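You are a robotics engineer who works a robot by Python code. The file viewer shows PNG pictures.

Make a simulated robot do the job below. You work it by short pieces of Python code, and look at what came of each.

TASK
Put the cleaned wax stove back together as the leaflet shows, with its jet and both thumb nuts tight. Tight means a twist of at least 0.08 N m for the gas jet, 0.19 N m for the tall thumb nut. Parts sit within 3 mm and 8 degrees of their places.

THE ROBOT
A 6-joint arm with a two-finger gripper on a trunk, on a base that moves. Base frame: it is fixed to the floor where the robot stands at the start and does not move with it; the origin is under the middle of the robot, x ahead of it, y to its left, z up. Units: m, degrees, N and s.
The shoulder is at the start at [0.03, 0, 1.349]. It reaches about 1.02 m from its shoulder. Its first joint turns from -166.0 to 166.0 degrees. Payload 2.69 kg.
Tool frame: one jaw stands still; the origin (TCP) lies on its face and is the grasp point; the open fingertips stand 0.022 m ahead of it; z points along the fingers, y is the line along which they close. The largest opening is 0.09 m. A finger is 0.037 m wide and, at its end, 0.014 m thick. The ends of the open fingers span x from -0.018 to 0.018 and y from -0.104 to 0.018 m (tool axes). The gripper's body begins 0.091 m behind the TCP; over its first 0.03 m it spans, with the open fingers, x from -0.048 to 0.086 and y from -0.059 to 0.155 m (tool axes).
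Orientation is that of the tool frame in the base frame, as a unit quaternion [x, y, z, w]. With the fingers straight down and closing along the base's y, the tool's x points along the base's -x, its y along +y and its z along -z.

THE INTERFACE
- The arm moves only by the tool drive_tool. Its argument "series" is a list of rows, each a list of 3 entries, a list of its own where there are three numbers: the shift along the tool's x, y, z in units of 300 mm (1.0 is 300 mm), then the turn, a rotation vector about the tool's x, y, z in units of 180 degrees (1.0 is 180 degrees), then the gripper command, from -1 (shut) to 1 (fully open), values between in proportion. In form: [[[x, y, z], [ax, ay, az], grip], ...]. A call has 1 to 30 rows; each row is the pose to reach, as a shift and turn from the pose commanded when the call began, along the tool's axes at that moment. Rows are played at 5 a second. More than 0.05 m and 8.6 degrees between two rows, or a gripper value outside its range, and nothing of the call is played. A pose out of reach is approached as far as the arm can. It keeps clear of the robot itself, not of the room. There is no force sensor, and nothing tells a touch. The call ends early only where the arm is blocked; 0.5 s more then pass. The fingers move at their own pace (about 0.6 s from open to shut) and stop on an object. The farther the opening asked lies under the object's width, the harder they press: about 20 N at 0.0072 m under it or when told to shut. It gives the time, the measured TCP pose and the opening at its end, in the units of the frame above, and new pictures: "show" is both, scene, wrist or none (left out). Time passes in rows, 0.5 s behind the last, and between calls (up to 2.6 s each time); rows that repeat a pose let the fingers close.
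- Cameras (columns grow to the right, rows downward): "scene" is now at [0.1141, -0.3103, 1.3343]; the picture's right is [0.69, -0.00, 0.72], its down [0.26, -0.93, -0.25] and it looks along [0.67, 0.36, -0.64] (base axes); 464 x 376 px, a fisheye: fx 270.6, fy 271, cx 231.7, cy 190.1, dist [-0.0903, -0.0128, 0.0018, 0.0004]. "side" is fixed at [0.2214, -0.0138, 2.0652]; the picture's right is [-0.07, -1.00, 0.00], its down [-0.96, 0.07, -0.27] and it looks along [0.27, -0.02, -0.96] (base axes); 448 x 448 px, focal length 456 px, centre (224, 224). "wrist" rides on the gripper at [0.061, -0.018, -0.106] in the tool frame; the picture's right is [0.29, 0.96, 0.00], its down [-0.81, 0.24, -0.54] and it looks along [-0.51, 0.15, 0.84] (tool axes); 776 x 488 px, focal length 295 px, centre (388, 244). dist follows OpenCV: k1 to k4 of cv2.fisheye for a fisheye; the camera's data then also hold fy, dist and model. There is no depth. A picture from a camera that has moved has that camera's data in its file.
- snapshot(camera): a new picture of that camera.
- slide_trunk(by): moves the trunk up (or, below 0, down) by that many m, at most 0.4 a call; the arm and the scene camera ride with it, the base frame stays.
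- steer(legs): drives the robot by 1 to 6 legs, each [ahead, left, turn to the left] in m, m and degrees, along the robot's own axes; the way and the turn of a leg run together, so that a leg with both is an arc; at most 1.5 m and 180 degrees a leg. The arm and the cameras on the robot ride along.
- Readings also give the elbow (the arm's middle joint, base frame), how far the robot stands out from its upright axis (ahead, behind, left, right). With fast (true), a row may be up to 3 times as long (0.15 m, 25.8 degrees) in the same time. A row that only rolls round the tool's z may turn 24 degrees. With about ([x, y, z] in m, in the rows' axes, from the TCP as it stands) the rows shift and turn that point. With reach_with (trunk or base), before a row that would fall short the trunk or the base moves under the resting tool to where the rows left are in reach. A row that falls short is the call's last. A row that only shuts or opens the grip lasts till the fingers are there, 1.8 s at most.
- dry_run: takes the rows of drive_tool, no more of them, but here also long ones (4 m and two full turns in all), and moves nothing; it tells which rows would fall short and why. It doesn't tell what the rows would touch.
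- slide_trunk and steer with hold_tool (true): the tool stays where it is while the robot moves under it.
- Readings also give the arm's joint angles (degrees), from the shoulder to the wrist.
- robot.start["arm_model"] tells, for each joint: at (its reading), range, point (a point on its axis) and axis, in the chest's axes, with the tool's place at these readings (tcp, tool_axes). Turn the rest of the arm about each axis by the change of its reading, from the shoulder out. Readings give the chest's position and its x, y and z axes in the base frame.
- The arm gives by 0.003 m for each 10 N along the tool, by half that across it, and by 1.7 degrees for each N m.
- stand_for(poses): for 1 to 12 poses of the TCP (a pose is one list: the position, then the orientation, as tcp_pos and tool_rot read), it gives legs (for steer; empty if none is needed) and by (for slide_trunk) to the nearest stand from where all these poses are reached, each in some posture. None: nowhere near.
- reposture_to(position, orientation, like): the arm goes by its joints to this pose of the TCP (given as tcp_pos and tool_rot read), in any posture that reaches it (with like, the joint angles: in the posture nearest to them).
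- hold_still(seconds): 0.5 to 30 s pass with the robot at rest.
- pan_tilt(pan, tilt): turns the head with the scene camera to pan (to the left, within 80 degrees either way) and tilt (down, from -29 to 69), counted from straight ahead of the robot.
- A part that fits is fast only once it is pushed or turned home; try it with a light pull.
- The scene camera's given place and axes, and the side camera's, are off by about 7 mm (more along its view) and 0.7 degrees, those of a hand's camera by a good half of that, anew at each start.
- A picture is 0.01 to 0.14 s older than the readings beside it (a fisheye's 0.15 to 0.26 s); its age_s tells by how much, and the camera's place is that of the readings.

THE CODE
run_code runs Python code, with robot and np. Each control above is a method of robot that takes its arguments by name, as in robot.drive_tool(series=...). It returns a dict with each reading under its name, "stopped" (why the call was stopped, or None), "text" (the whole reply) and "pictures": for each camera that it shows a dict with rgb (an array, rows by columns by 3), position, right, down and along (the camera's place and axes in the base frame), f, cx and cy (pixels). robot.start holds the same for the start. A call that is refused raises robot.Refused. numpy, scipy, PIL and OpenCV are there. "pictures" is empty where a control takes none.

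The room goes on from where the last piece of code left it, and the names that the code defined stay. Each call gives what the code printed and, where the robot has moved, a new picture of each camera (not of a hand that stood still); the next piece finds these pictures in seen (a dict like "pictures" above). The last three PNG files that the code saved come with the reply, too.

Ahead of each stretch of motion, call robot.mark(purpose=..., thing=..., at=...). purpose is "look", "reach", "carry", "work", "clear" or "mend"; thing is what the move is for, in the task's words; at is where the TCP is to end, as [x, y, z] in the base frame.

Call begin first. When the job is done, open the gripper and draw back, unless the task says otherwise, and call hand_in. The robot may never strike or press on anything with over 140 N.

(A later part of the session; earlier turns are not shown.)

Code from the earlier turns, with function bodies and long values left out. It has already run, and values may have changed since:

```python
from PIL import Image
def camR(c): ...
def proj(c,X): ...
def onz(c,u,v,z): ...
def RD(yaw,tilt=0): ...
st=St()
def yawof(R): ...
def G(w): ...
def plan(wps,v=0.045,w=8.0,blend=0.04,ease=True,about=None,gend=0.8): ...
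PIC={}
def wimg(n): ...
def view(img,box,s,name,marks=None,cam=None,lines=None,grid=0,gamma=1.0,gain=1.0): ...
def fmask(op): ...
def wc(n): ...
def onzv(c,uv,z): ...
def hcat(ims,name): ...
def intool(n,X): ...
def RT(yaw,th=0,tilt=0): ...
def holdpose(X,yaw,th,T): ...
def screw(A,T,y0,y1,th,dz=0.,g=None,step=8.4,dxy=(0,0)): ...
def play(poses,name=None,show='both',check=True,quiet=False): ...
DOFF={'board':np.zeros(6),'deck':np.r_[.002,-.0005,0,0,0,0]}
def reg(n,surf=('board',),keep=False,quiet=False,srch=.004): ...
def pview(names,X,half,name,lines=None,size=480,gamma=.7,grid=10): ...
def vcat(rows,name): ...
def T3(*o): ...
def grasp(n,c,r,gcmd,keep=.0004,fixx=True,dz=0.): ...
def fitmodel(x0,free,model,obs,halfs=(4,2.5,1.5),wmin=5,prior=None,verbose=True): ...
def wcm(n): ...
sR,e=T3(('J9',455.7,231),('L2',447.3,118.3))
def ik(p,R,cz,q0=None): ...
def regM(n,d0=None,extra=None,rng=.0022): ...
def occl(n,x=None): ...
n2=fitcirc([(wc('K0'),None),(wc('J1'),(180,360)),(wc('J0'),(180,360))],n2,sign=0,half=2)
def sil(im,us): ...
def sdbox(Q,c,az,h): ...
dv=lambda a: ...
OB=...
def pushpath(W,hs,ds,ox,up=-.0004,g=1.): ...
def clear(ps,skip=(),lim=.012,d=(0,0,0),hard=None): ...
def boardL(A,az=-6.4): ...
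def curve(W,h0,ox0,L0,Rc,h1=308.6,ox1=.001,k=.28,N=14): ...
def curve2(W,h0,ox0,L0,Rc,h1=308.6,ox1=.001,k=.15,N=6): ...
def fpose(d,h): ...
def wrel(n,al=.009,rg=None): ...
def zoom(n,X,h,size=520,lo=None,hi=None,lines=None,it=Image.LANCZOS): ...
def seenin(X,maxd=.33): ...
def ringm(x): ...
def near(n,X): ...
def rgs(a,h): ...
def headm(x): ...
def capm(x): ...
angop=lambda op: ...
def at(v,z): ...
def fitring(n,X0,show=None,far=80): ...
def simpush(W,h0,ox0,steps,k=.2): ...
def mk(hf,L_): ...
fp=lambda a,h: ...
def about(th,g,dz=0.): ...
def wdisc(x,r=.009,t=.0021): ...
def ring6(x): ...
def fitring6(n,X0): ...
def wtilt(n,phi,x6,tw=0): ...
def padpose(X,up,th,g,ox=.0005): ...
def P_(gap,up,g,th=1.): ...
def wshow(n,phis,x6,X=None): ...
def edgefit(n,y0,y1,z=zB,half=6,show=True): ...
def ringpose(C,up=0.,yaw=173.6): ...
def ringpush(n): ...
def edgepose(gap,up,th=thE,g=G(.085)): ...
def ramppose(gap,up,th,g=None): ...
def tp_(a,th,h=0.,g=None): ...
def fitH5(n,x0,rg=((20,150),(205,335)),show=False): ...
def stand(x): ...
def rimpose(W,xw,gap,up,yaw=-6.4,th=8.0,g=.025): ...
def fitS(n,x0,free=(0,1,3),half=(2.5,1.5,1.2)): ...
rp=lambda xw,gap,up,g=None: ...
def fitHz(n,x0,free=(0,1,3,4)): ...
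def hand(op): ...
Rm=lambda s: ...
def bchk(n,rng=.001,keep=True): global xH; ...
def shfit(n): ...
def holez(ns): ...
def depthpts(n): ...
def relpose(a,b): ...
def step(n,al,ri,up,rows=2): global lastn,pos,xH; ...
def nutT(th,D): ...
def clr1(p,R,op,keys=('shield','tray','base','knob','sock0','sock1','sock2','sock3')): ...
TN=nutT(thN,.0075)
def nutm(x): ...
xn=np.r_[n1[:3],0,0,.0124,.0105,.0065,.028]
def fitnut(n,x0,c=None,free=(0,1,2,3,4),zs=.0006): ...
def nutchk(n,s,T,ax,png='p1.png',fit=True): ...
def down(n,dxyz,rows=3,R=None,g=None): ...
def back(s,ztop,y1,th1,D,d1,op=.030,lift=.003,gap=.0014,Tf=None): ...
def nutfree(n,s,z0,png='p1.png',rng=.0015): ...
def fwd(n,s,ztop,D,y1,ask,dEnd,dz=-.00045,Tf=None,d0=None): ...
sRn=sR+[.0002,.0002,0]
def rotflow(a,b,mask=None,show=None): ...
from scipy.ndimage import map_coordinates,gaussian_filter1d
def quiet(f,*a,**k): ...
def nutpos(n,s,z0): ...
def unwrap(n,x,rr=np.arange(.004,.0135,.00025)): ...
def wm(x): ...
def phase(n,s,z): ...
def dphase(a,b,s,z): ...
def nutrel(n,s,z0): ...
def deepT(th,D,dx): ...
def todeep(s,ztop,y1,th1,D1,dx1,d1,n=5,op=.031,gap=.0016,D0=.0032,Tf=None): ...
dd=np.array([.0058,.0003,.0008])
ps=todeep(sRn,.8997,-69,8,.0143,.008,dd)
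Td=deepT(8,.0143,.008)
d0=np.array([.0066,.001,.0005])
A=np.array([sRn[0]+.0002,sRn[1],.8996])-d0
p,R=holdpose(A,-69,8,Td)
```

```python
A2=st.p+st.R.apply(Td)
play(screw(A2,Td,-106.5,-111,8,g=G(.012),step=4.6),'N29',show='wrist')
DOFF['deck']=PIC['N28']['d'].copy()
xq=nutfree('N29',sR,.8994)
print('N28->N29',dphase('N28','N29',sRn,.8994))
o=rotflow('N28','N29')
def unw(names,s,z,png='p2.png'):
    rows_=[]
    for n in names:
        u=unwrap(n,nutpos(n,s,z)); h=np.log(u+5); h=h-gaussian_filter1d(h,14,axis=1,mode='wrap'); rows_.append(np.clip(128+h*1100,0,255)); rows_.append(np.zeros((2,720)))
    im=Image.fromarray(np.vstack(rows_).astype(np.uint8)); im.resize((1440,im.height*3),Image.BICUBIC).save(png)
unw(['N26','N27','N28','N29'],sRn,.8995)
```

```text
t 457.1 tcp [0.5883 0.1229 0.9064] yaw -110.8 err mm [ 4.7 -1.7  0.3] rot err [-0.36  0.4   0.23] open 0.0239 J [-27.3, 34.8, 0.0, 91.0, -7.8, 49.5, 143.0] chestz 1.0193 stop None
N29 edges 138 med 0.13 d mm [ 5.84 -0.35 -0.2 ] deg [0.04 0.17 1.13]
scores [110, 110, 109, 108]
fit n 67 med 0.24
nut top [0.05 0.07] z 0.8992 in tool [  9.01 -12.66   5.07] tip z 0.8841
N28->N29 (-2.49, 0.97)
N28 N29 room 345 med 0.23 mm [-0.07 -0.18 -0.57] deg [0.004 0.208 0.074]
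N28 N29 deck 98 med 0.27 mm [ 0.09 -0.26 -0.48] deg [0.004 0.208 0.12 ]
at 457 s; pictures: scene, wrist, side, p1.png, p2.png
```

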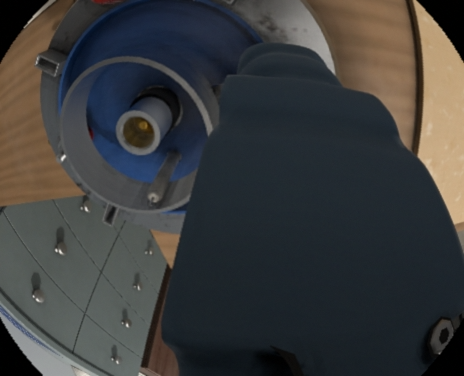

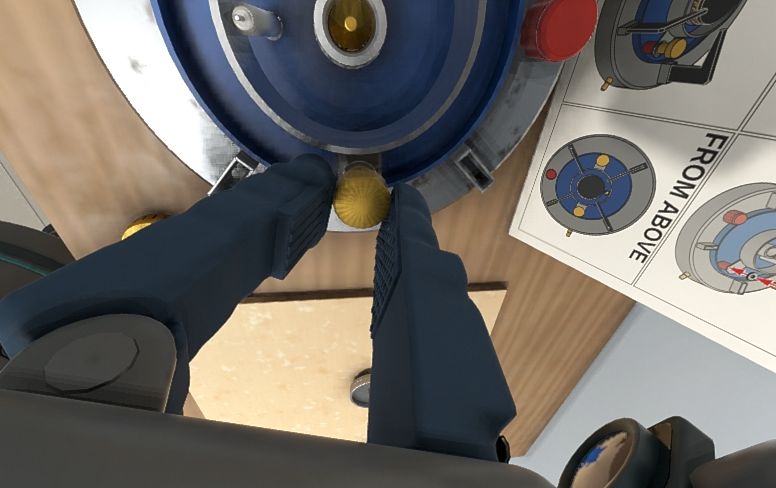

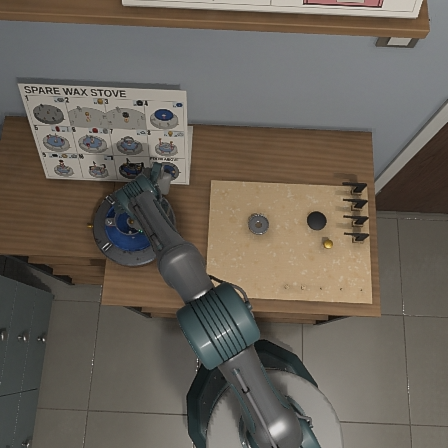

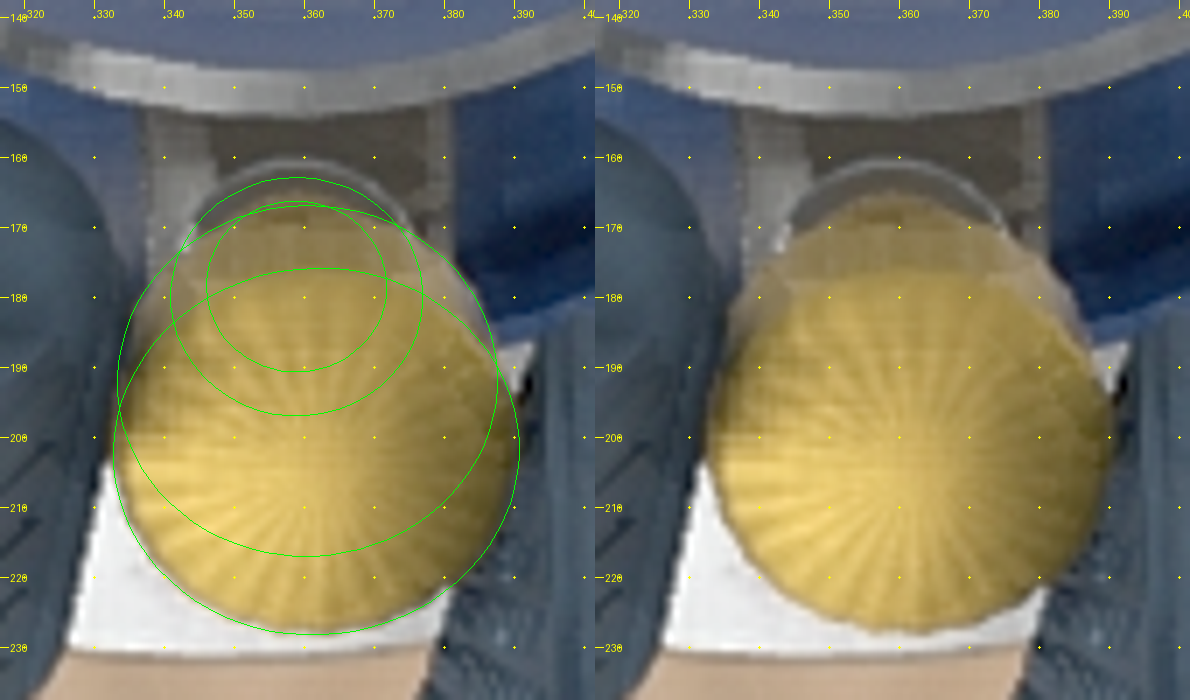

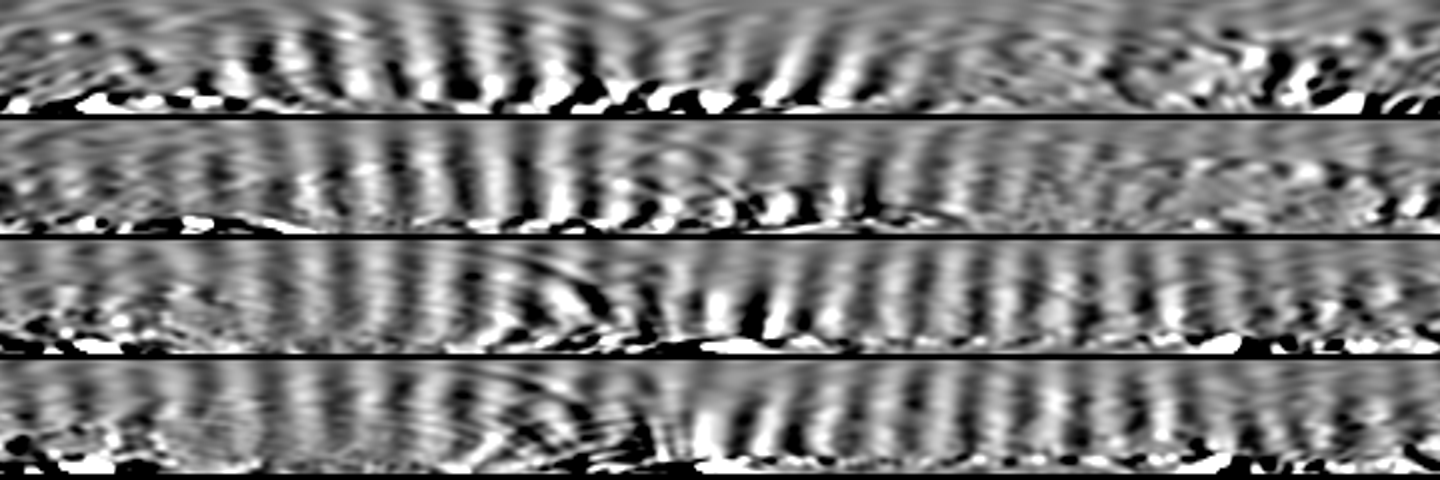

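```python
play([(st.p,st.R,G(.031))]*2,'N30',show='wrist')
o=rotflow('N29','N30')
PIC['N30']['d']=PIC['N29']['d']+o['deck']
print('N29->N30',dphase('N29','N30',sRn,.8993))
dd=np.array([.0062,.0005,.0002]); Ab=np.array([sRn[0]+.0002,sRn[1],.8994])-dd
ps=[(p+RD(yawof(R)).apply([0,.0016,0]),R,g) for p,R,g in [(*holdpose(Ab,-110,8,Td),G(.031))]+screw(Ab,Td,-110,-69,8,g=G(.031))]
clear(ps,skip=('sR',),d=dd,hard=0)
play(ps,'N31',show='wrist')
DOFF['deck']=PIC['N27']['d'].copy()
xq=nutfree('N31',sR,.8994)
print('N27->N31',dphase('N27','N31',sRn,.8994),nutrel('N27',sRn,.8995),nutrel('N31',sRn,.8995))
```

```text
t 458.1 tcp [0.5885 0.1227 0.9072] yaw -111.0 err mm [ 4.9 -1.9  1.1] rot err [-0.08  0.01 -0.  ] open 0.031 J [-27.3, 34.7, 0.0, 91.2, -8.0, 49.0, 143.4] chestz 1.0193 stop None
N29 N30 room 337 med 0.05 mm [ 1.29 -0.08 -0.15] deg [ 0.15  -0.365 -0.353]
N29 N30 deck 85 med 0.22 mm [ 1.51 -0.47 -0.4 ] deg [ 0.15  -0.365 -0.068]
N29->N30 (0.07, 0.98)
6 rows; fix-nR 1.7@0, mov-shield 2.8@0, fix-shield 3.8@5, mov-nR 4.2@2
t 459.8 tcp [0.5944 0.1326 0.9085] yaw -69.2 err mm [ 3.5 -1.   1.8] rot err [-0.35 -0.23 -0.19] open 0.031 J [-25.9, 34.4, 0.0, 91.6, -1.4, 45.8, 96.0] chestz 1.0193 stop None
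N31 edges 112 med 0.13 d mm [6.44 1.14 0.55] deg [-0.06 -0.08  0.77]
scores [86, 86, 85, 65]
fit n 85 med 0.30
nut top [0.43 0.3 ] z 0.8997 in tool [  7.76 -14.55   5.59] tip z 0.8855
N27->N31 (-3.32, 0.99) (np.float64(0.899172333609283), np.float64(-2.4303311556296334e-05)) (np.float64(0.8993018109566137), np.float64(4.939710825510306e-05))
at 460 s; pictures: scene, wrist, side, p1.png
```

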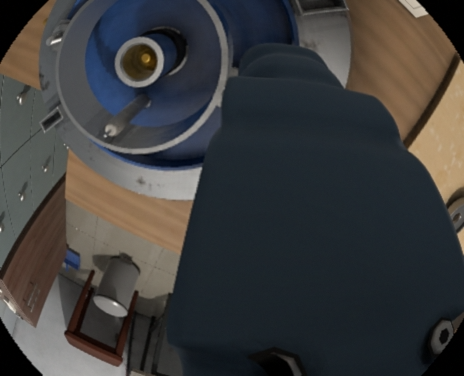

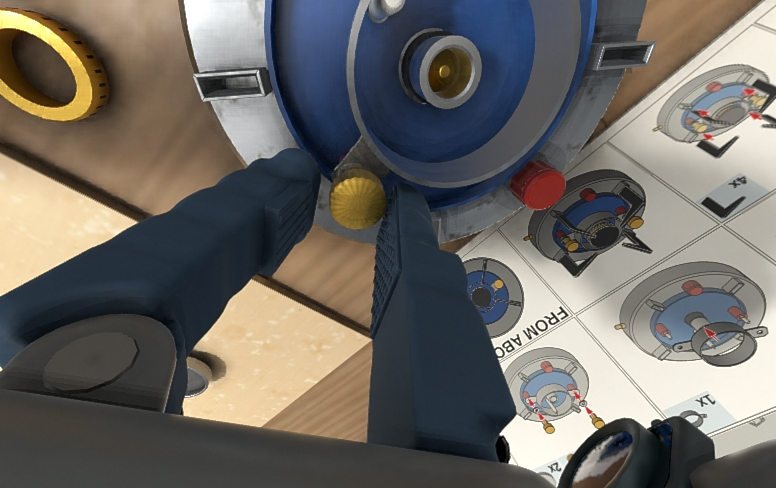

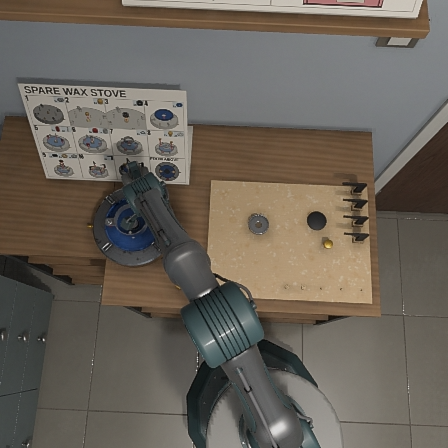

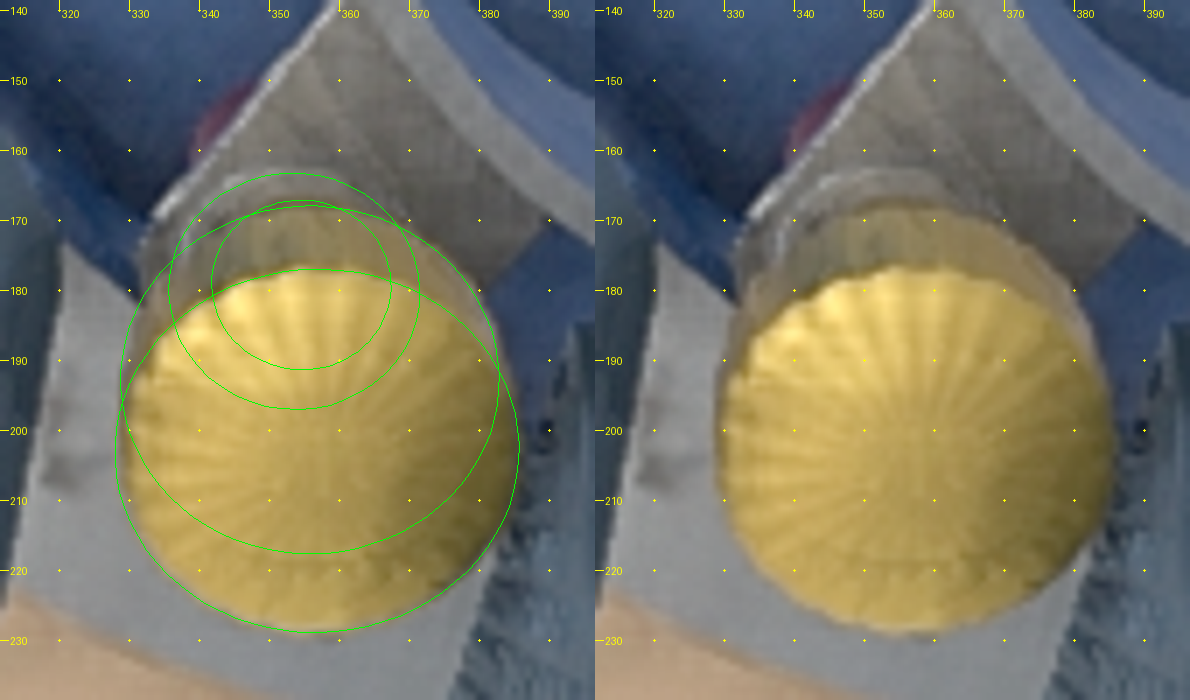

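```python
d0=np.array([.0064,.0011,.0005]); A=np.array([sRn[0]+.0002,sRn[1],.8994])-d0
Td=deepT(8,.0143,.008)+[0,.0005,0]
p,R=holdpose(A,-69,8,Td)
play([(p,R,st.g),(p,R,G(.012)),(p,R,G(.012))]+screw(A,Td,-69,-106.5,8,dz=-.0003,g=G(.012),step=6.3,dxy=(.0004,.0008)),'N32',show='wrist')
DOFF['deck']=PIC['N28']['d'].copy()
xq=nutfree('N32',sR,.8993)
print('N29->N32',dphase('N29','N32',sRn,.8993),'N28->N32',dphase('N28','N32',sRn,.8993))
o=rotflow('N28','N32')
```

```text
t 462.2 tcp [0.5863 0.1229 0.9066] yaw -106.3 err mm [ 2.1 -2.8  0.5] rot err [-0.14  0.15  0.18] open 0.0242 J [-27.2, 34.4, 0.0, 91.5, -7.4, 48.4, 138.2] chestz 1.0194 stop None
N32 edges 144 med 0.11 d mm [ 6.4  -0.38  0.48] deg [0.08 0.14 1.1 ]
scores [113, 112, 111, 111]
fit n 69 med 0.28
nut top [0.23 0.06] z 0.8991 in tool [  8.58 -12.7    5.79] tip z 0.8848
N29->N32 (-3.69, 0.97) N28->N32 (-6.16, 0.96)
N28 N32 room 388 med 0.04 mm [ 0.19 -0.24  0.53] deg [0.233 0.03  0.1  ]
N28 N32 deck 106 med 0.14 mm [ 0.25 -0.37  0.5 ] deg [0.234 0.03  0.127]
at 462 s; pictures: scene, wrist, side, p1.png
```

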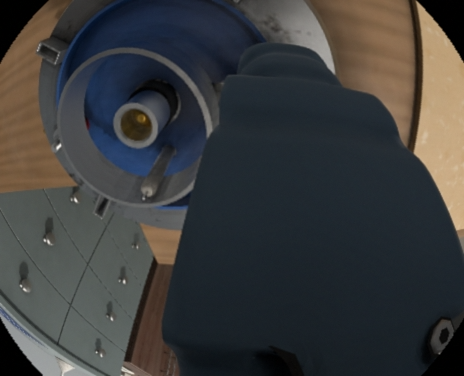

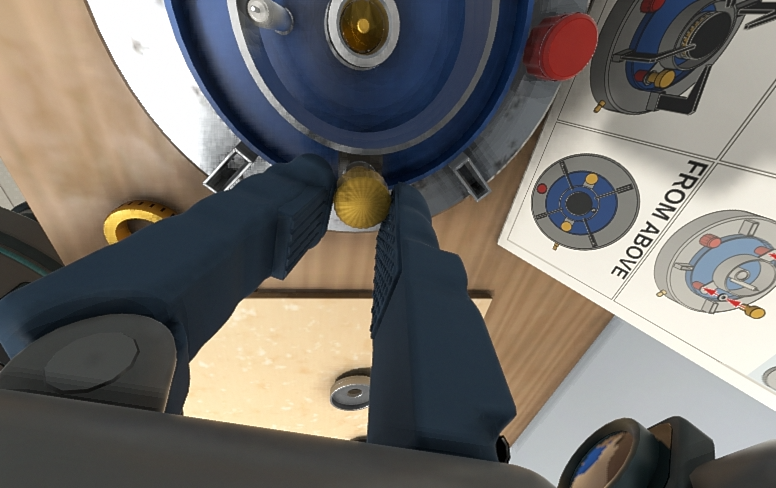

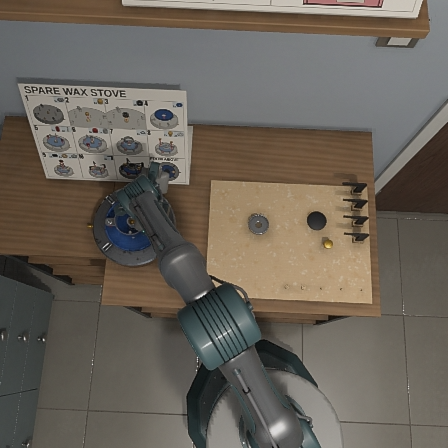

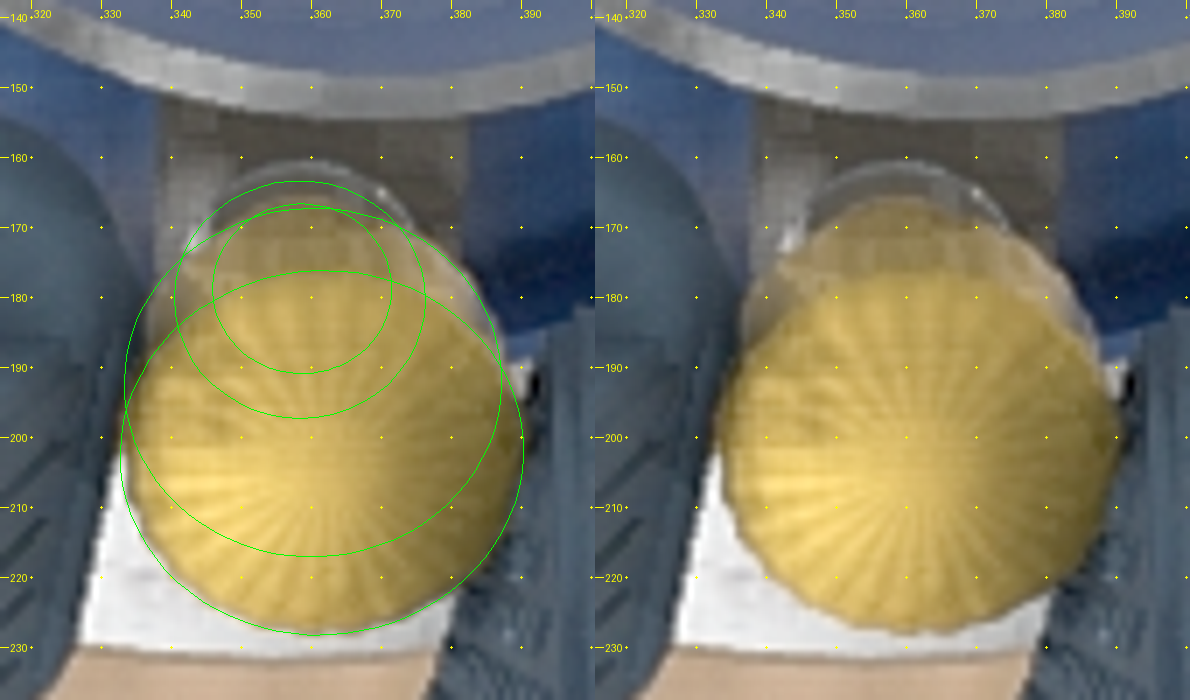

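```python
A2=st.p+st.R.apply(Td)
play(screw(A2,Td,-106.5,-111,8,g=G(.012),step=4.6),'N33',show='wrist')
regM('N33',extra=occl('N33'),rng=.001)
print('N32->N33',dphase('N32','N33',sRn,.8992),'N29->N33',dphase('N29','N33',sRn,.8992))
play([(st.p,st.R,G(.031))]*2,'N34',show='wrist')
o=rotflow('N33','N34'); PIC['N34']['d']=PIC['N33']['d']+o['room']
print('N33->N34',dphase('N33','N34',sRn,.8992))
o=rotflow('N30','N34')
unw(['N28','N29','N32','N33'],sRn,.8993)
```

```text
t 462.7 tcp [0.5868 0.1222 0.907 ] yaw -110.6 err mm [ 3.4 -2.8  0.9] rot err [-0.24  0.21  0.4 ] open 0.0242 J [-27.5, 34.6, 0.0, 91.1, -8.1, 49.3, 143.3] chestz 1.0194 stop None
N33 edges 137 med 0.11 d mm [6.46 0.02 0.4 ] deg [0.   0.14 1.11]
scores [110, 109, 109, 109]
N32->N33 (-1.38, 0.96) N29->N33 (-5.03, 0.96)
t 463.7 tcp [0.5875 0.1238 0.9065] yaw -111.3 err mm [ 4.1 -1.2  0.4] rot err [-0.25 -0.12 -0.33] open 0.0313 J [-27.5, 34.5, 0.0, 91.4, -8.3, 48.7, 144.0] chestz 1.0193 stop None
N33 N34 room 322 med 0.05 mm [ 0.6   0.13 -0.72] deg [ 0.205 -0.389 -0.639]
N33 N34 deck 83 med 0.20 mm [ 0.7   0.08 -0.99] deg [ 0.205 -0.389 -0.627]
N33->N34 (-0.25, 0.98)
N30 N34 room 346 med 0.05 mm [-0.26  0.57  0.39] deg [-0.008 -0.188 -0.21 ]
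N30 N34 deck 86 med 0.24 mm [-0.16  0.28  0.01] deg [-0.008 -0.188  0.018]
at 464 s; pictures: scene, wrist, side, p2.png
```

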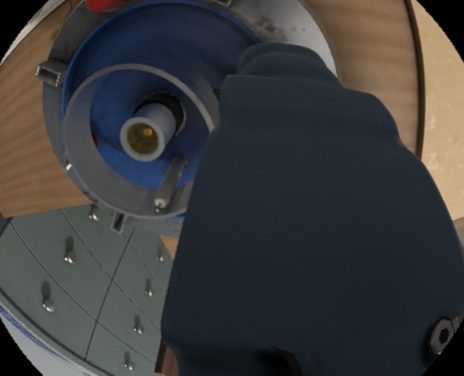

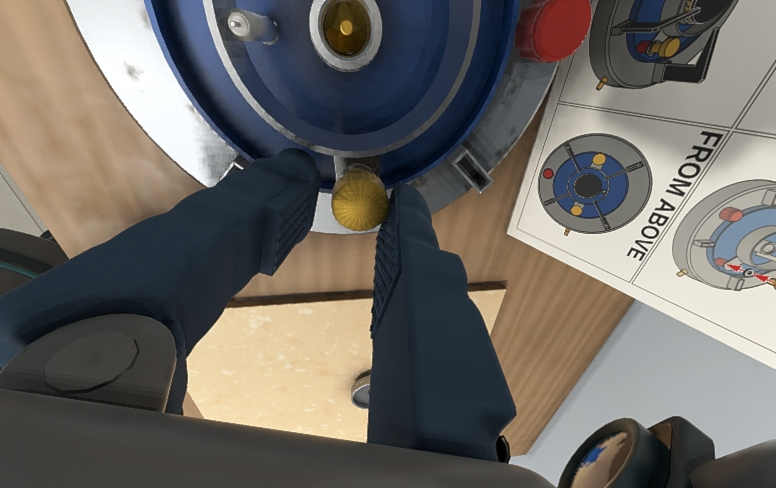

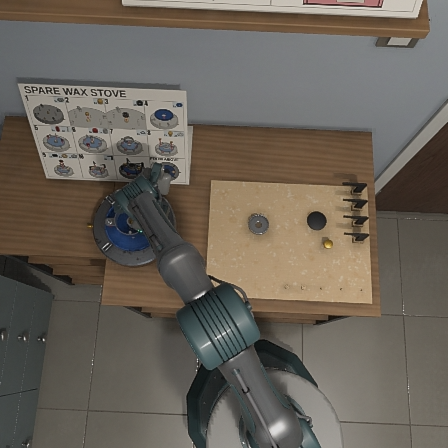

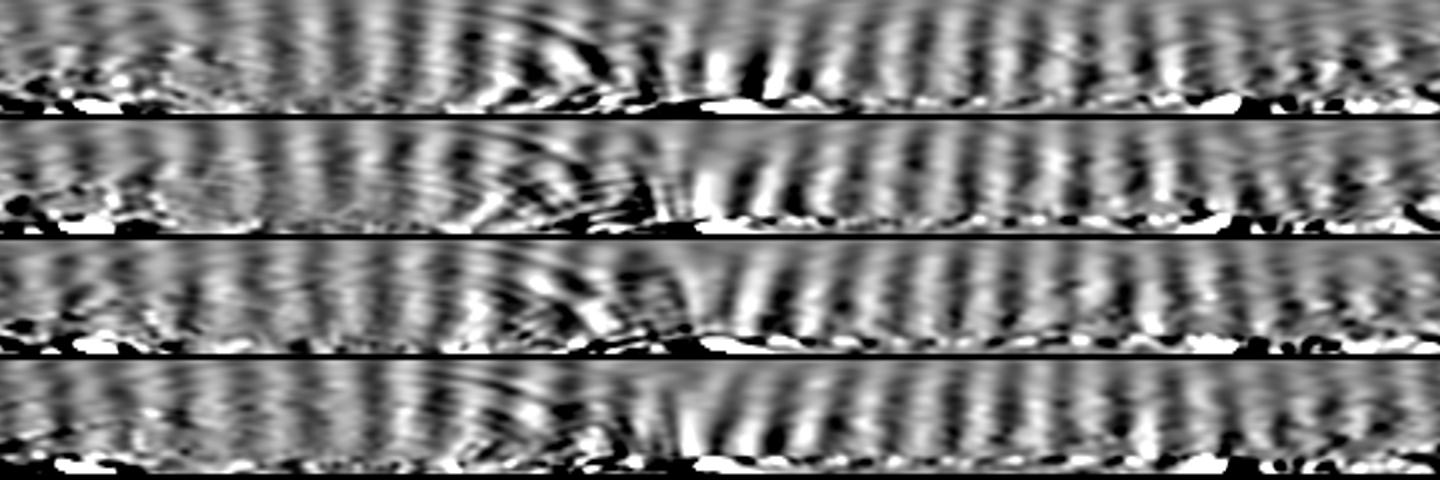

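```python
OB['nR']=('c',sRn,.0124,.889,.8993)
p0=st.p.copy(); h=RD(-111).apply([0,1,0])
robot.mark(purpose='clear',thing='tall thumb nut',at=[float(a) for a in p0+[0,0,.03]])
ps=[(p0+h*.0012+[0,0,.002],st.R,G(.033)),(p0+h*.0015+[0,0,.013],RT(-108,8),G(.033)),(p0+h*.0015+[0,-.002,.03],RT(-102,8),G(.033))]
clear(ps,skip=('sR',),d=dd,hard=0)
play(ps,'N35')
s_=seenin([.57,-.42,.86],.45); print(s_)
```

```text
3 rows; fix-nR 0.9@0, mov-shield 2.4@0, mov-nR 6.7@0
t 465.1 tcp [0.5884 0.1205 0.9348] yaw -102.1 err mm [ 3.6 -2.  -1.3] rot err [-0.24 -0.22 -0.07] open 0.0327 J [-26.8, 32.1, 0.0, 90.7, -6.8, 51.0, 133.0] chestz 1.0193 stop None
[]
at 465 s; pictures: scene, wrist, side
```

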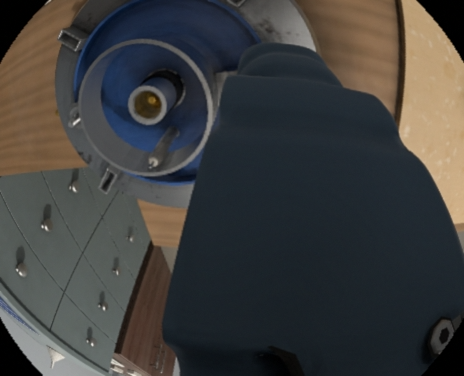

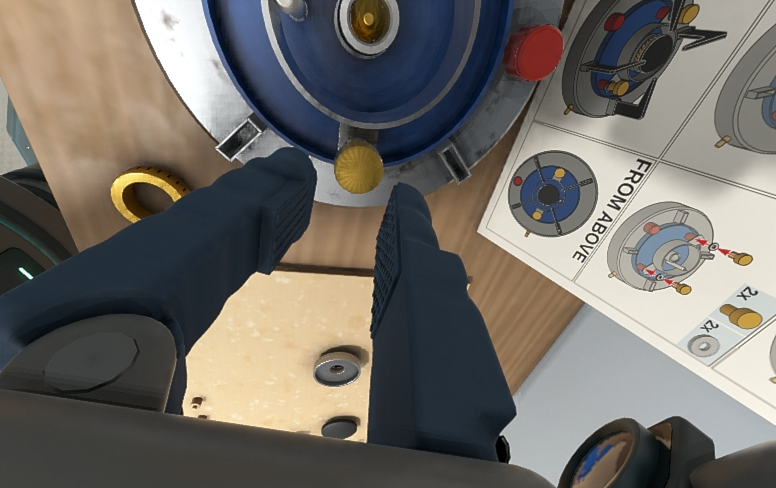

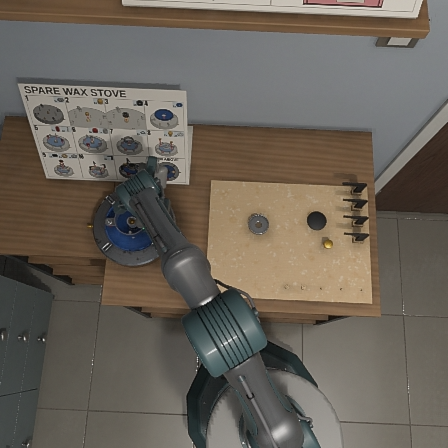

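```python
cand=[]
for n in PIC:
    if 'd' not in PIC[n] or n=='tmp': continue
    try:
        c=wc(n); m=fmask(PIC[n]['r']['opening']); k=0
        for X in ([.5,-.43,.85],[.55,-.435,.85],[.6,-.44,.85],[.645,-.45,.85],[.5,-.39,.88],[.645,-.41,.88]):
            Y=(np.array(X)-c['position'])@camR(c); u,v=proj(c,X)[0]
            if Y[2]>0 and 5<u<770 and 5<v<483 and m[int(v),int(u)]==0: k+=1
        if k>=2: cand.append((n,k,round(float(np.linalg.norm(c['position']-[.57,-.43,.85])),2)))
    except Exception as ex: pass
print(cand)
cs=sorted(cand,key=lambda a:a[2]-a[1]*.02)
ims=[Image.fromarray(wimg(n)) for n in ('L1','L3','J1','K0')]
vcat([ims[:2],ims[2:]],'p1.png')
```

```text
[('L1', 4, 0.34), ('J0', 3, 0.26), ('J4', 2, 0.25), ('J5', 2, 0.25), ('J6', 2, 0.25), ('J7', 2, 0.25), ('J8', 2, 0.25), ('J9', 3, 0.69), ('J15', 2, 0.7), ('J16', 2, 0.7), ('J19', 2, 0.7), ('J20', 2, 0.7), ('J24', 2, 0.7), ('J25', 2, 0.7), ('J24b', 2, 0.7)]
at 465 s; pictures: p1.png
```

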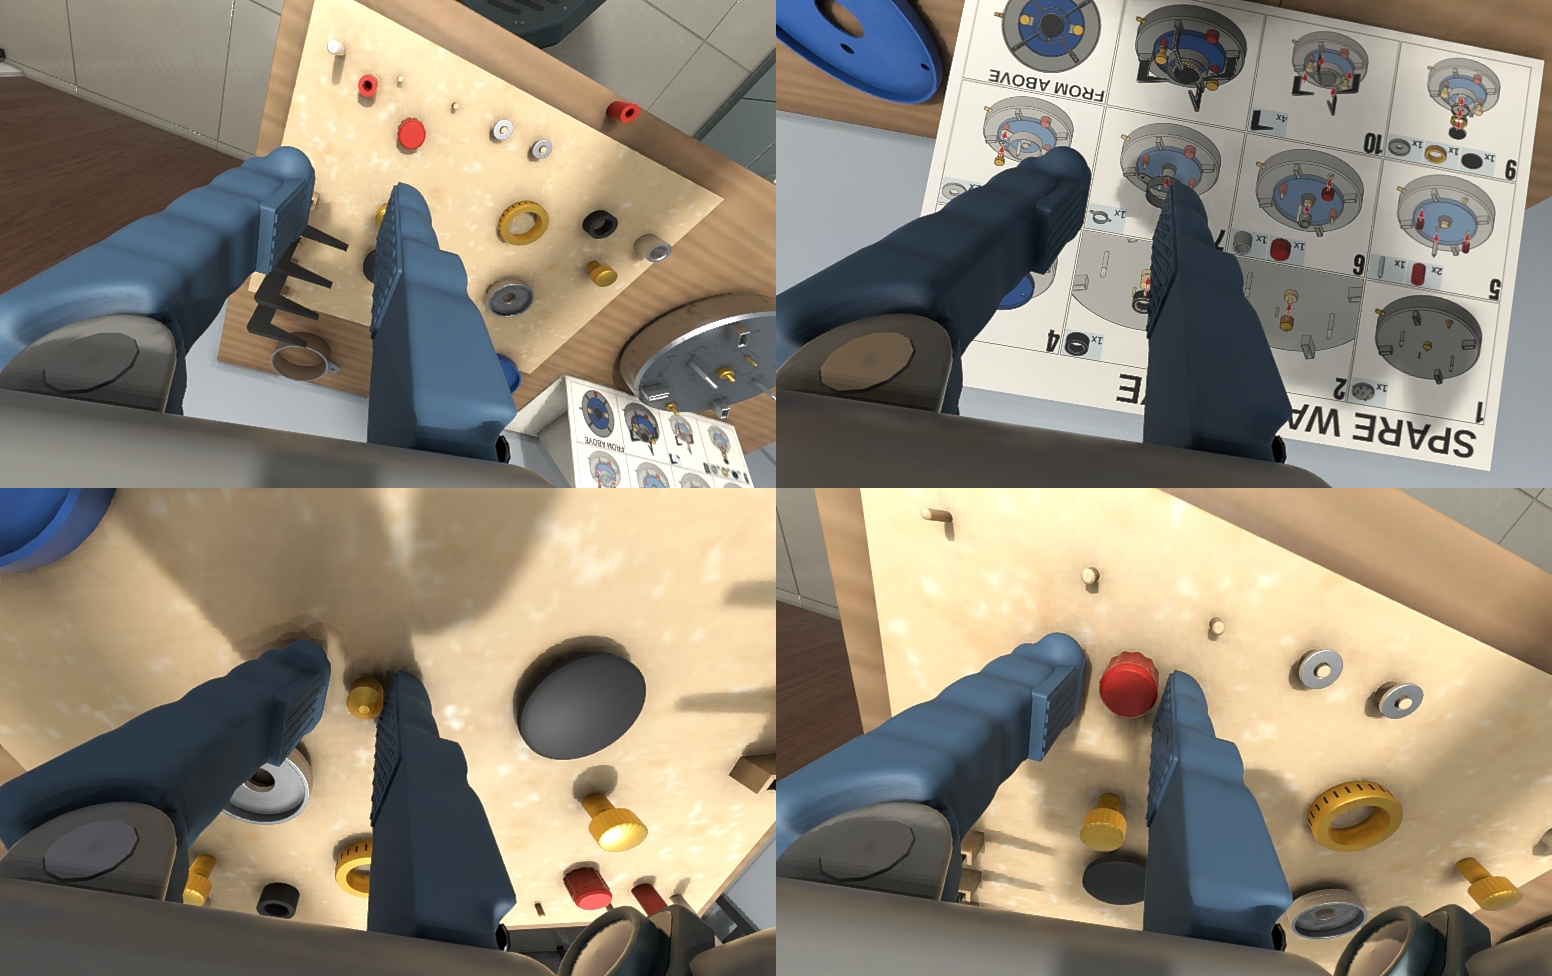

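```python
a=view(wimg('L1'),(235,185,365,360),5,None,grid=10,gamma=.6)
cJ=wc('J0'); print(proj(cJ,np.array([[.5,-.43,.85],[.5,-.39,.885],[.55,-.39,.885],[.6,-.40,.885]])))
b=view(wimg('J0'),(576,60,776,400),2.6,None,grid=20,gamma=.6)
sd=seen['side']; c_=view(sd['rgb'],(315,170,380,255),10,None,grid=10,gamma=.7)
hcat([a,b,c_],'p1.png')
```

```text
[[710.6242 255.6998]
 [690.2268 302.159 ]
 [720.3248 229.9601]
 [790.9276 121.1793]]
at 465 s; pictures: p1.png
```

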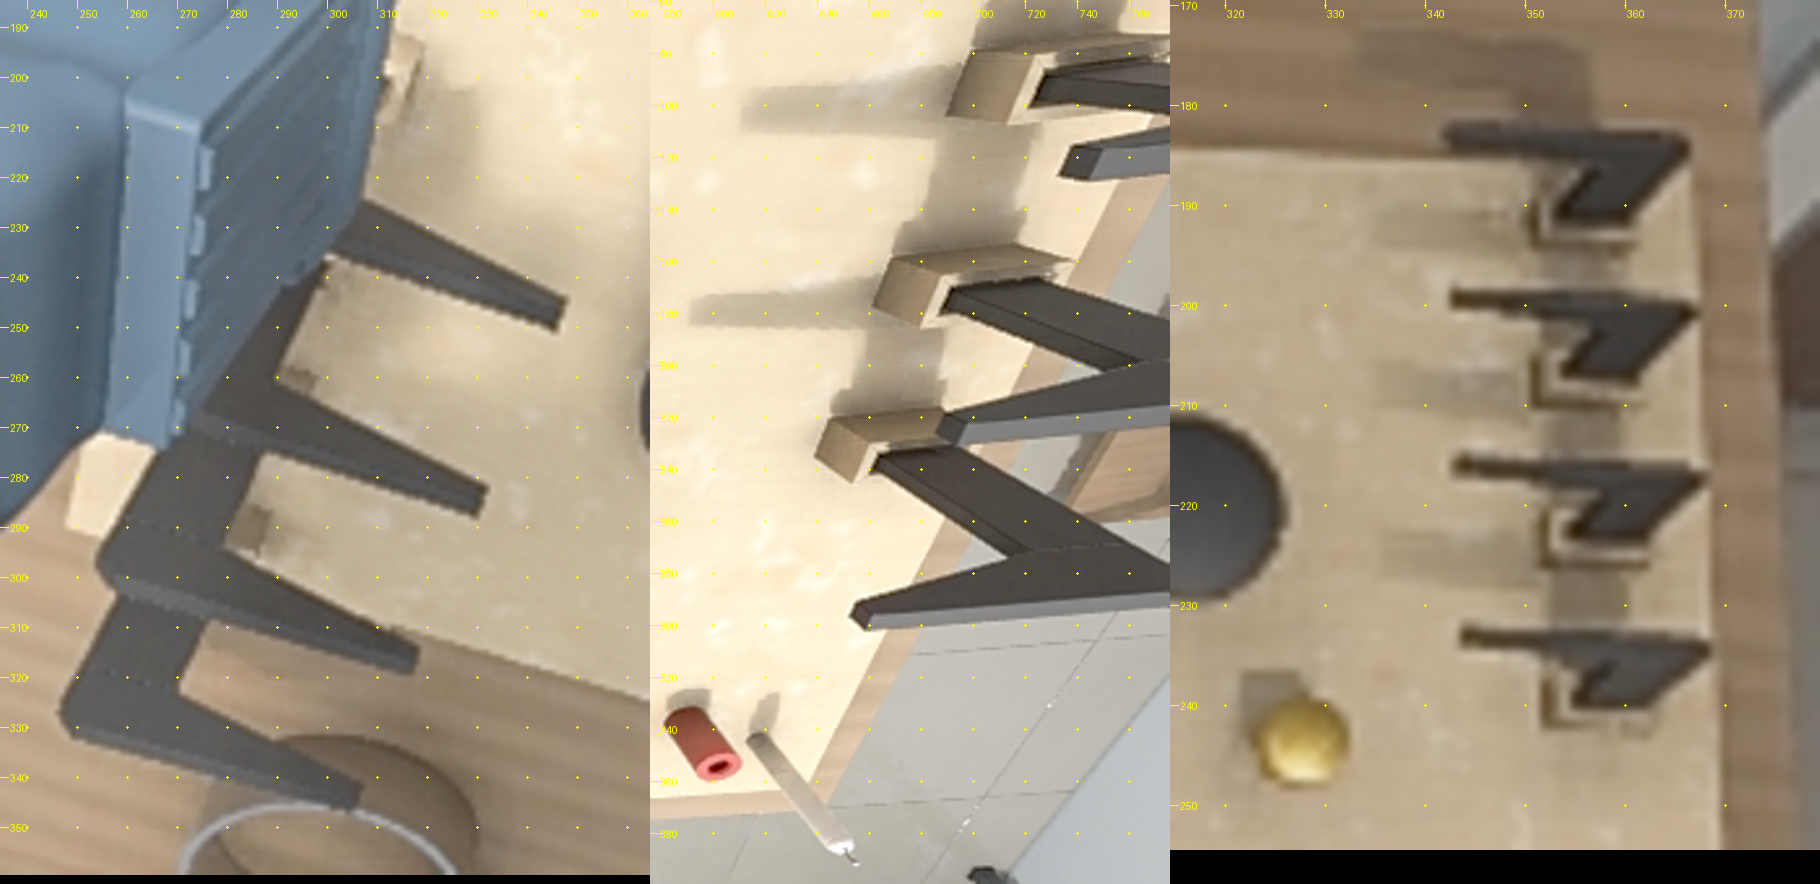

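```python
print(T3(('L1',345.7,250.7),('J0',661.5,296)))
print(T3(('L1',330.3,288.3),('J0',697.5,223.5)))
print(T3(('L1',317,319.5),('J0',748,115.5)))
cL=wc('L1'); print(onz(cL,305.5,346.5,.885) if False else onzv(cL,np.array([[305.5,346.5],[249,332],[256,303],[317,319.5]]),.885))
print(onzv(cJ,np.array([[640,235],[653,245],[646,220.5],[662,177],[680,186],[690,103],[714,107]]),.810))
print(onzv(cJ,np.array([[653,245],[664,229],[680,186],[690,166],[714,107],[726,80]]),.826))
```

```text
(array([ 0.5101, -0.3714,  0.8859]), [0.0001, 0.0001])
(array([ 0.5578, -0.3763,  0.8865]), [0.0, 0.0])
(array([ 0.6064, -0.3818,  0.8852]), [0.0001, 0.0001])
[[ 0.654  -0.3872  0.885 ]
 [ 0.6478 -0.4509  0.885 ]
 [ 0.6008 -0.4461  0.885 ]
 [ 0.6065 -0.3817  0.885 ]]
[[ 0.4963 -0.4136  0.81  ]
 [ 0.4837 -0.4259  0.81  ]
 [ 0.5093 -0.4153  0.81  ]
 [ 0.5444 -0.4186  0.81  ]
 [ 0.5341 -0.433   0.81  ]
 [ 0.5925 -0.4236  0.81  ]
 [ 0.5865 -0.439   0.81  ]]
[[ 0.4974 -0.4117  0.826 ]
 [ 0.5105 -0.4163  0.826 ]
 [ 0.5438 -0.4183  0.826 ]
 [ 0.5572 -0.4207  0.826 ]
 [ 0.5922 -0.4238  0.826 ]
 [ 0.6059 -0.4256  0.826 ]]
at 465 s; pictures: none, as the robot has not moved
```

```python
tips=np.array([[.5071,-.3712,.8858],[.5550,-.3763,.8858],[.6032,-.3816,.8858],[.6512,-.3869,.8858]]); Yu=dv(83.6)
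for k,t in enumerate(tips):
    OB['sup%d'%k]=('b',np.r_[(t-Yu*.033)[:2],.877],-6.4,np.array([.003,.034,.009]))
    OB['leg%d'%k]=('b',np.r_[(t-Yu*.055)[:2],.845],-6.4,np.array([.007,.015,.04]))
ks=[k for k in OB if k[:3] in('sup','leg')]+['cap','head','peg0','peg1']
for y in range(-180,151,15):
    p,R=holdpose(n2[:3],y,20,TN); o_={}
    for dz in (0,.02,.04,.06):
        c1=clr1(p+[0,0,dz]+RD(y).apply([0,.0025,0]),R,.033,ks)
        for k,v in c1.items(): o_[k]=min(o_.get(k,99),float(v))
    print(y,o_,ik(p,R,1.02)[0])
```

```text
-180 {'fix': 4.4, 'mov': 25.0, 'body': 33.4} [ 15.  29.   0. 116. -35.  35. 193.]
-165 {'fix': 7.0, 'mov': 32.4, 'body': 33.8} [ 16.  27.   0. 119. -38.  28. 181.]
-150 {'fix': 5.9, 'mov': 40.7, 'body': 34.1} [ 18.  26.   0. 122. -38.  22. 166.]
-135 {'fix': 3.9, 'mov': 48.9, 'body': 33.3} [ 20.  25.   0. 123. -32.  16. 145.]
-120 {'fix': 2.7, 'mov': 44.7, 'body': 32.1} [ 22.  24.   0. 124. -12.  12. 110.]
-105 {'fix': 8.8, 'mov': 39.7, 'body': 32.8} [ 25.  24.   0. 124.  17.  12.  65.]
-90 {'fix': 13.8, 'mov': 34.2, 'body': 35.0} [ 27.  25.   0. 123.  34.  17.  32.]
-75 {'fix': 17.0, 'mov': 28.3, 'body': 38.9} [ 29.  26.   0. 121.  38.  23.  11.]
-60 {'fix': 18.1, 'mov': 21.7, 'body': 43.9} [ 31.  27.   0. 119.  38.  29.  -3.]
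-45 {'fix': 20.1, 'mov': 13.0, 'body': 38.3} [ 32.  29.   0. 115.  35.  36. -15.]
-30 {'fix': 23.5, 'mov': 4.5, 'body': 30.9} [ 32.  31.   0. 112.  31.  42. -26.]
-15 {'fix': 26.8, 'mov': -2.1, 'body': 30.8} [ 31.  33.   0. 108.  26.  48. -36.]
0 {'fix': 30.3, 'mov': -2.0, 'body': 30.8} [ 31.  35.   0. 105.  22.  53. -46.]
15 {'fix': 31.8, 'mov': -3.0, 'body': 30.9} [ 29.  36.   0. 102.  17.  58. -55.]
30 {'fix': 31.4, 'mov': -2.9, 'body': 30.8} [ 28.  37.   0.  99.  12.  61. -65.]
45 {'fix': 29.6, 'mov': -2.8, 'body': 30.8} [ 26.  38.   0.  97.   7.  64. -75.]
60 {'fix': 26.3, 'mov': -1.2, 'body': 30.8} [ 24.  39.   0.  96.   2.  65. -86.]
75 {'fix': 22.3, 'mov': 4.9, 'body': 30.8} [ 22.  39.   0.  96.  -3.  65. -96.]
90 {'fix': 19.3, 'mov': 6.6, 'body': 32.6} [  20.   38.    0.   97.   -8.   63. -106.]
105 {'fix': 17.9, 'mov': 8.8, 'body': 32.3} [  19.   37.    0.   99.  -12.   61. -116.]
120 {'fix': 15.7, 'mov': 6.6, 'body': 31.4} [  17.   36.    0.  102.  -17.   57. -126.]
135 {'fix': 12.7, 'mov': 7.4, 'body': 35.0} [  16.   34.    0.  105.  -22.   53. -136.]
150 {'fix': 7.9, 'mov': 10.9, 'body': 32.6} [  15.   33.    0.  109.  -27.   47. -146.]
at 465 s; pictures: none, as the robot has not moved
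```

```python
dB2=np.array([.0016,-.0006,.0006])
thN=21; TN=nutT(thN,.0072)
pg,Rg=holdpose(n2[:3]-dB2,-55,thN,TN); pg=pg+RD(-55).apply([0,.0028,0])
robot.mark(purpose='reach',thing='tall thumb nut',at=[float(a) for a in pg])
ps=plan([(np.array([.57,.03,.945]),RT(-92,11),G(.033)),(pg+[0,.012,.045],Rg,G(.033)),(pg,Rg,G(.033),.02)],blend=[.05,.025])
clear(ps,skip=('sR',),d=dB2,hard=.002)
play(ps,'M0')
DOFF['board']=np.r_[dB2,0,0,0]; reg('M0',('board',))
x2=fitmodel(np.r_[n2[:3],xn[3:]],(0,1),nutm,[(wcm('M0'),'t',(0,360),0,2),(wcm('M0'),'sb',(70,150),0,2)],halfs=(3,2,1.5),wmin=3); print(x2[:3],n2)
pview(['M0'],n2[:3]-[0,0,.012],.025,'p1.png',lines=list(nutm(x2).values()),size=600)
```

```text
14 rows; fix-n2 3.6@13, mov-n2 3.9@12, mov-board 6.8@13
t 469.0 tcp [ 0.5029 -0.3326  0.8483] yaw -55.4 err mm [ 3.5 -1.6 -2.7] rot err [ 0.11 -0.22 -0.43] open 0.0327 J [31.3, 27.8, 0.0, 118.1, 39.7, 31.1, -9.7] chestz 1.0196 stop None
M0 board matches 1095 med 0.21 d mm [ 4.26 -0.83 -1.81] deg [ 0.12 -0.25 -0.11]
fit n 89 med 0.26
[ 0.4923 -0.3376  0.8382] [ 0.4924 -0.3376  0.8382  0.0124]
at 469 s; pictures: scene, wrist, side, p1.png
```

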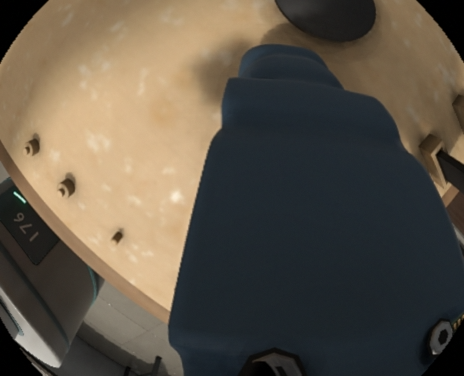

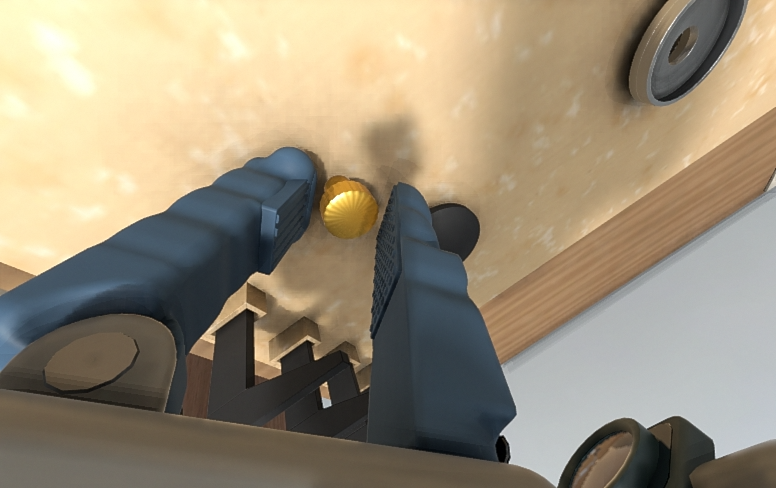

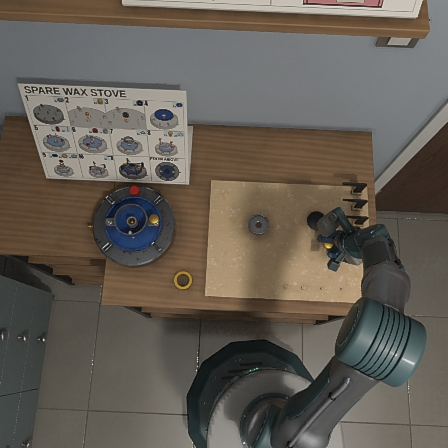

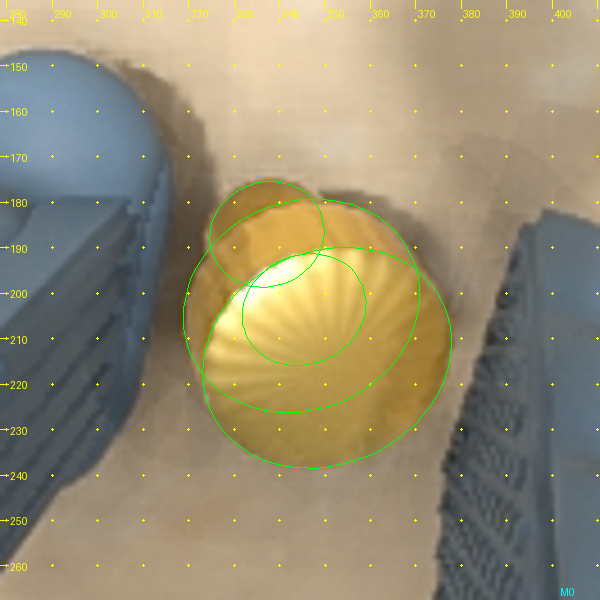

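```python
rows,T=grasp('M0',x2[:3],.0124,.0195,keep=.0007,dz=.0017)
play(rows,'M1',show='wrist')
DOFF['board']=PIC['M0']['d'].copy(); reg('M1',('board',))
x1=fitnut('M1',x2,wcm('M1')); print(np.round(x1[:3]*1e3,2),np.round(np.degrees(x1[3:5]*10),2),np.round(intool('M1',x1[:3])*1e3,2))
pview(['M1'],n2[:3]-[0,0,.012],.025,'p1.png',lines=list(nutm(x1).values()),size=600)
```

```text
gap 4.2 T [ -0.  -12.4   8.6]
t 470.5 tcp [ 0.4996 -0.3314  0.8513] yaw -55.4 err mm [ 4.1  0.2 -1.4] rot err [ 0.16 -0.12 -0.41] open 0.0244 J [31.6, 27.2, 0.0, 118.5, 39.5, 31.4, -9.8] chestz 1.0196 stop None
M1 board matches 1124 med 0.24 d mm [ 3.87 -0.45 -0.96] deg [ 0.25 -0.2  -0.11]
fit n 64 med 0.22
[ 493.55 -337.14  838.6 ] [0.14 1.47] [ -0.87 -11.99   9.48]
at 471 s; pictures: scene, wrist, side, p1.png
```

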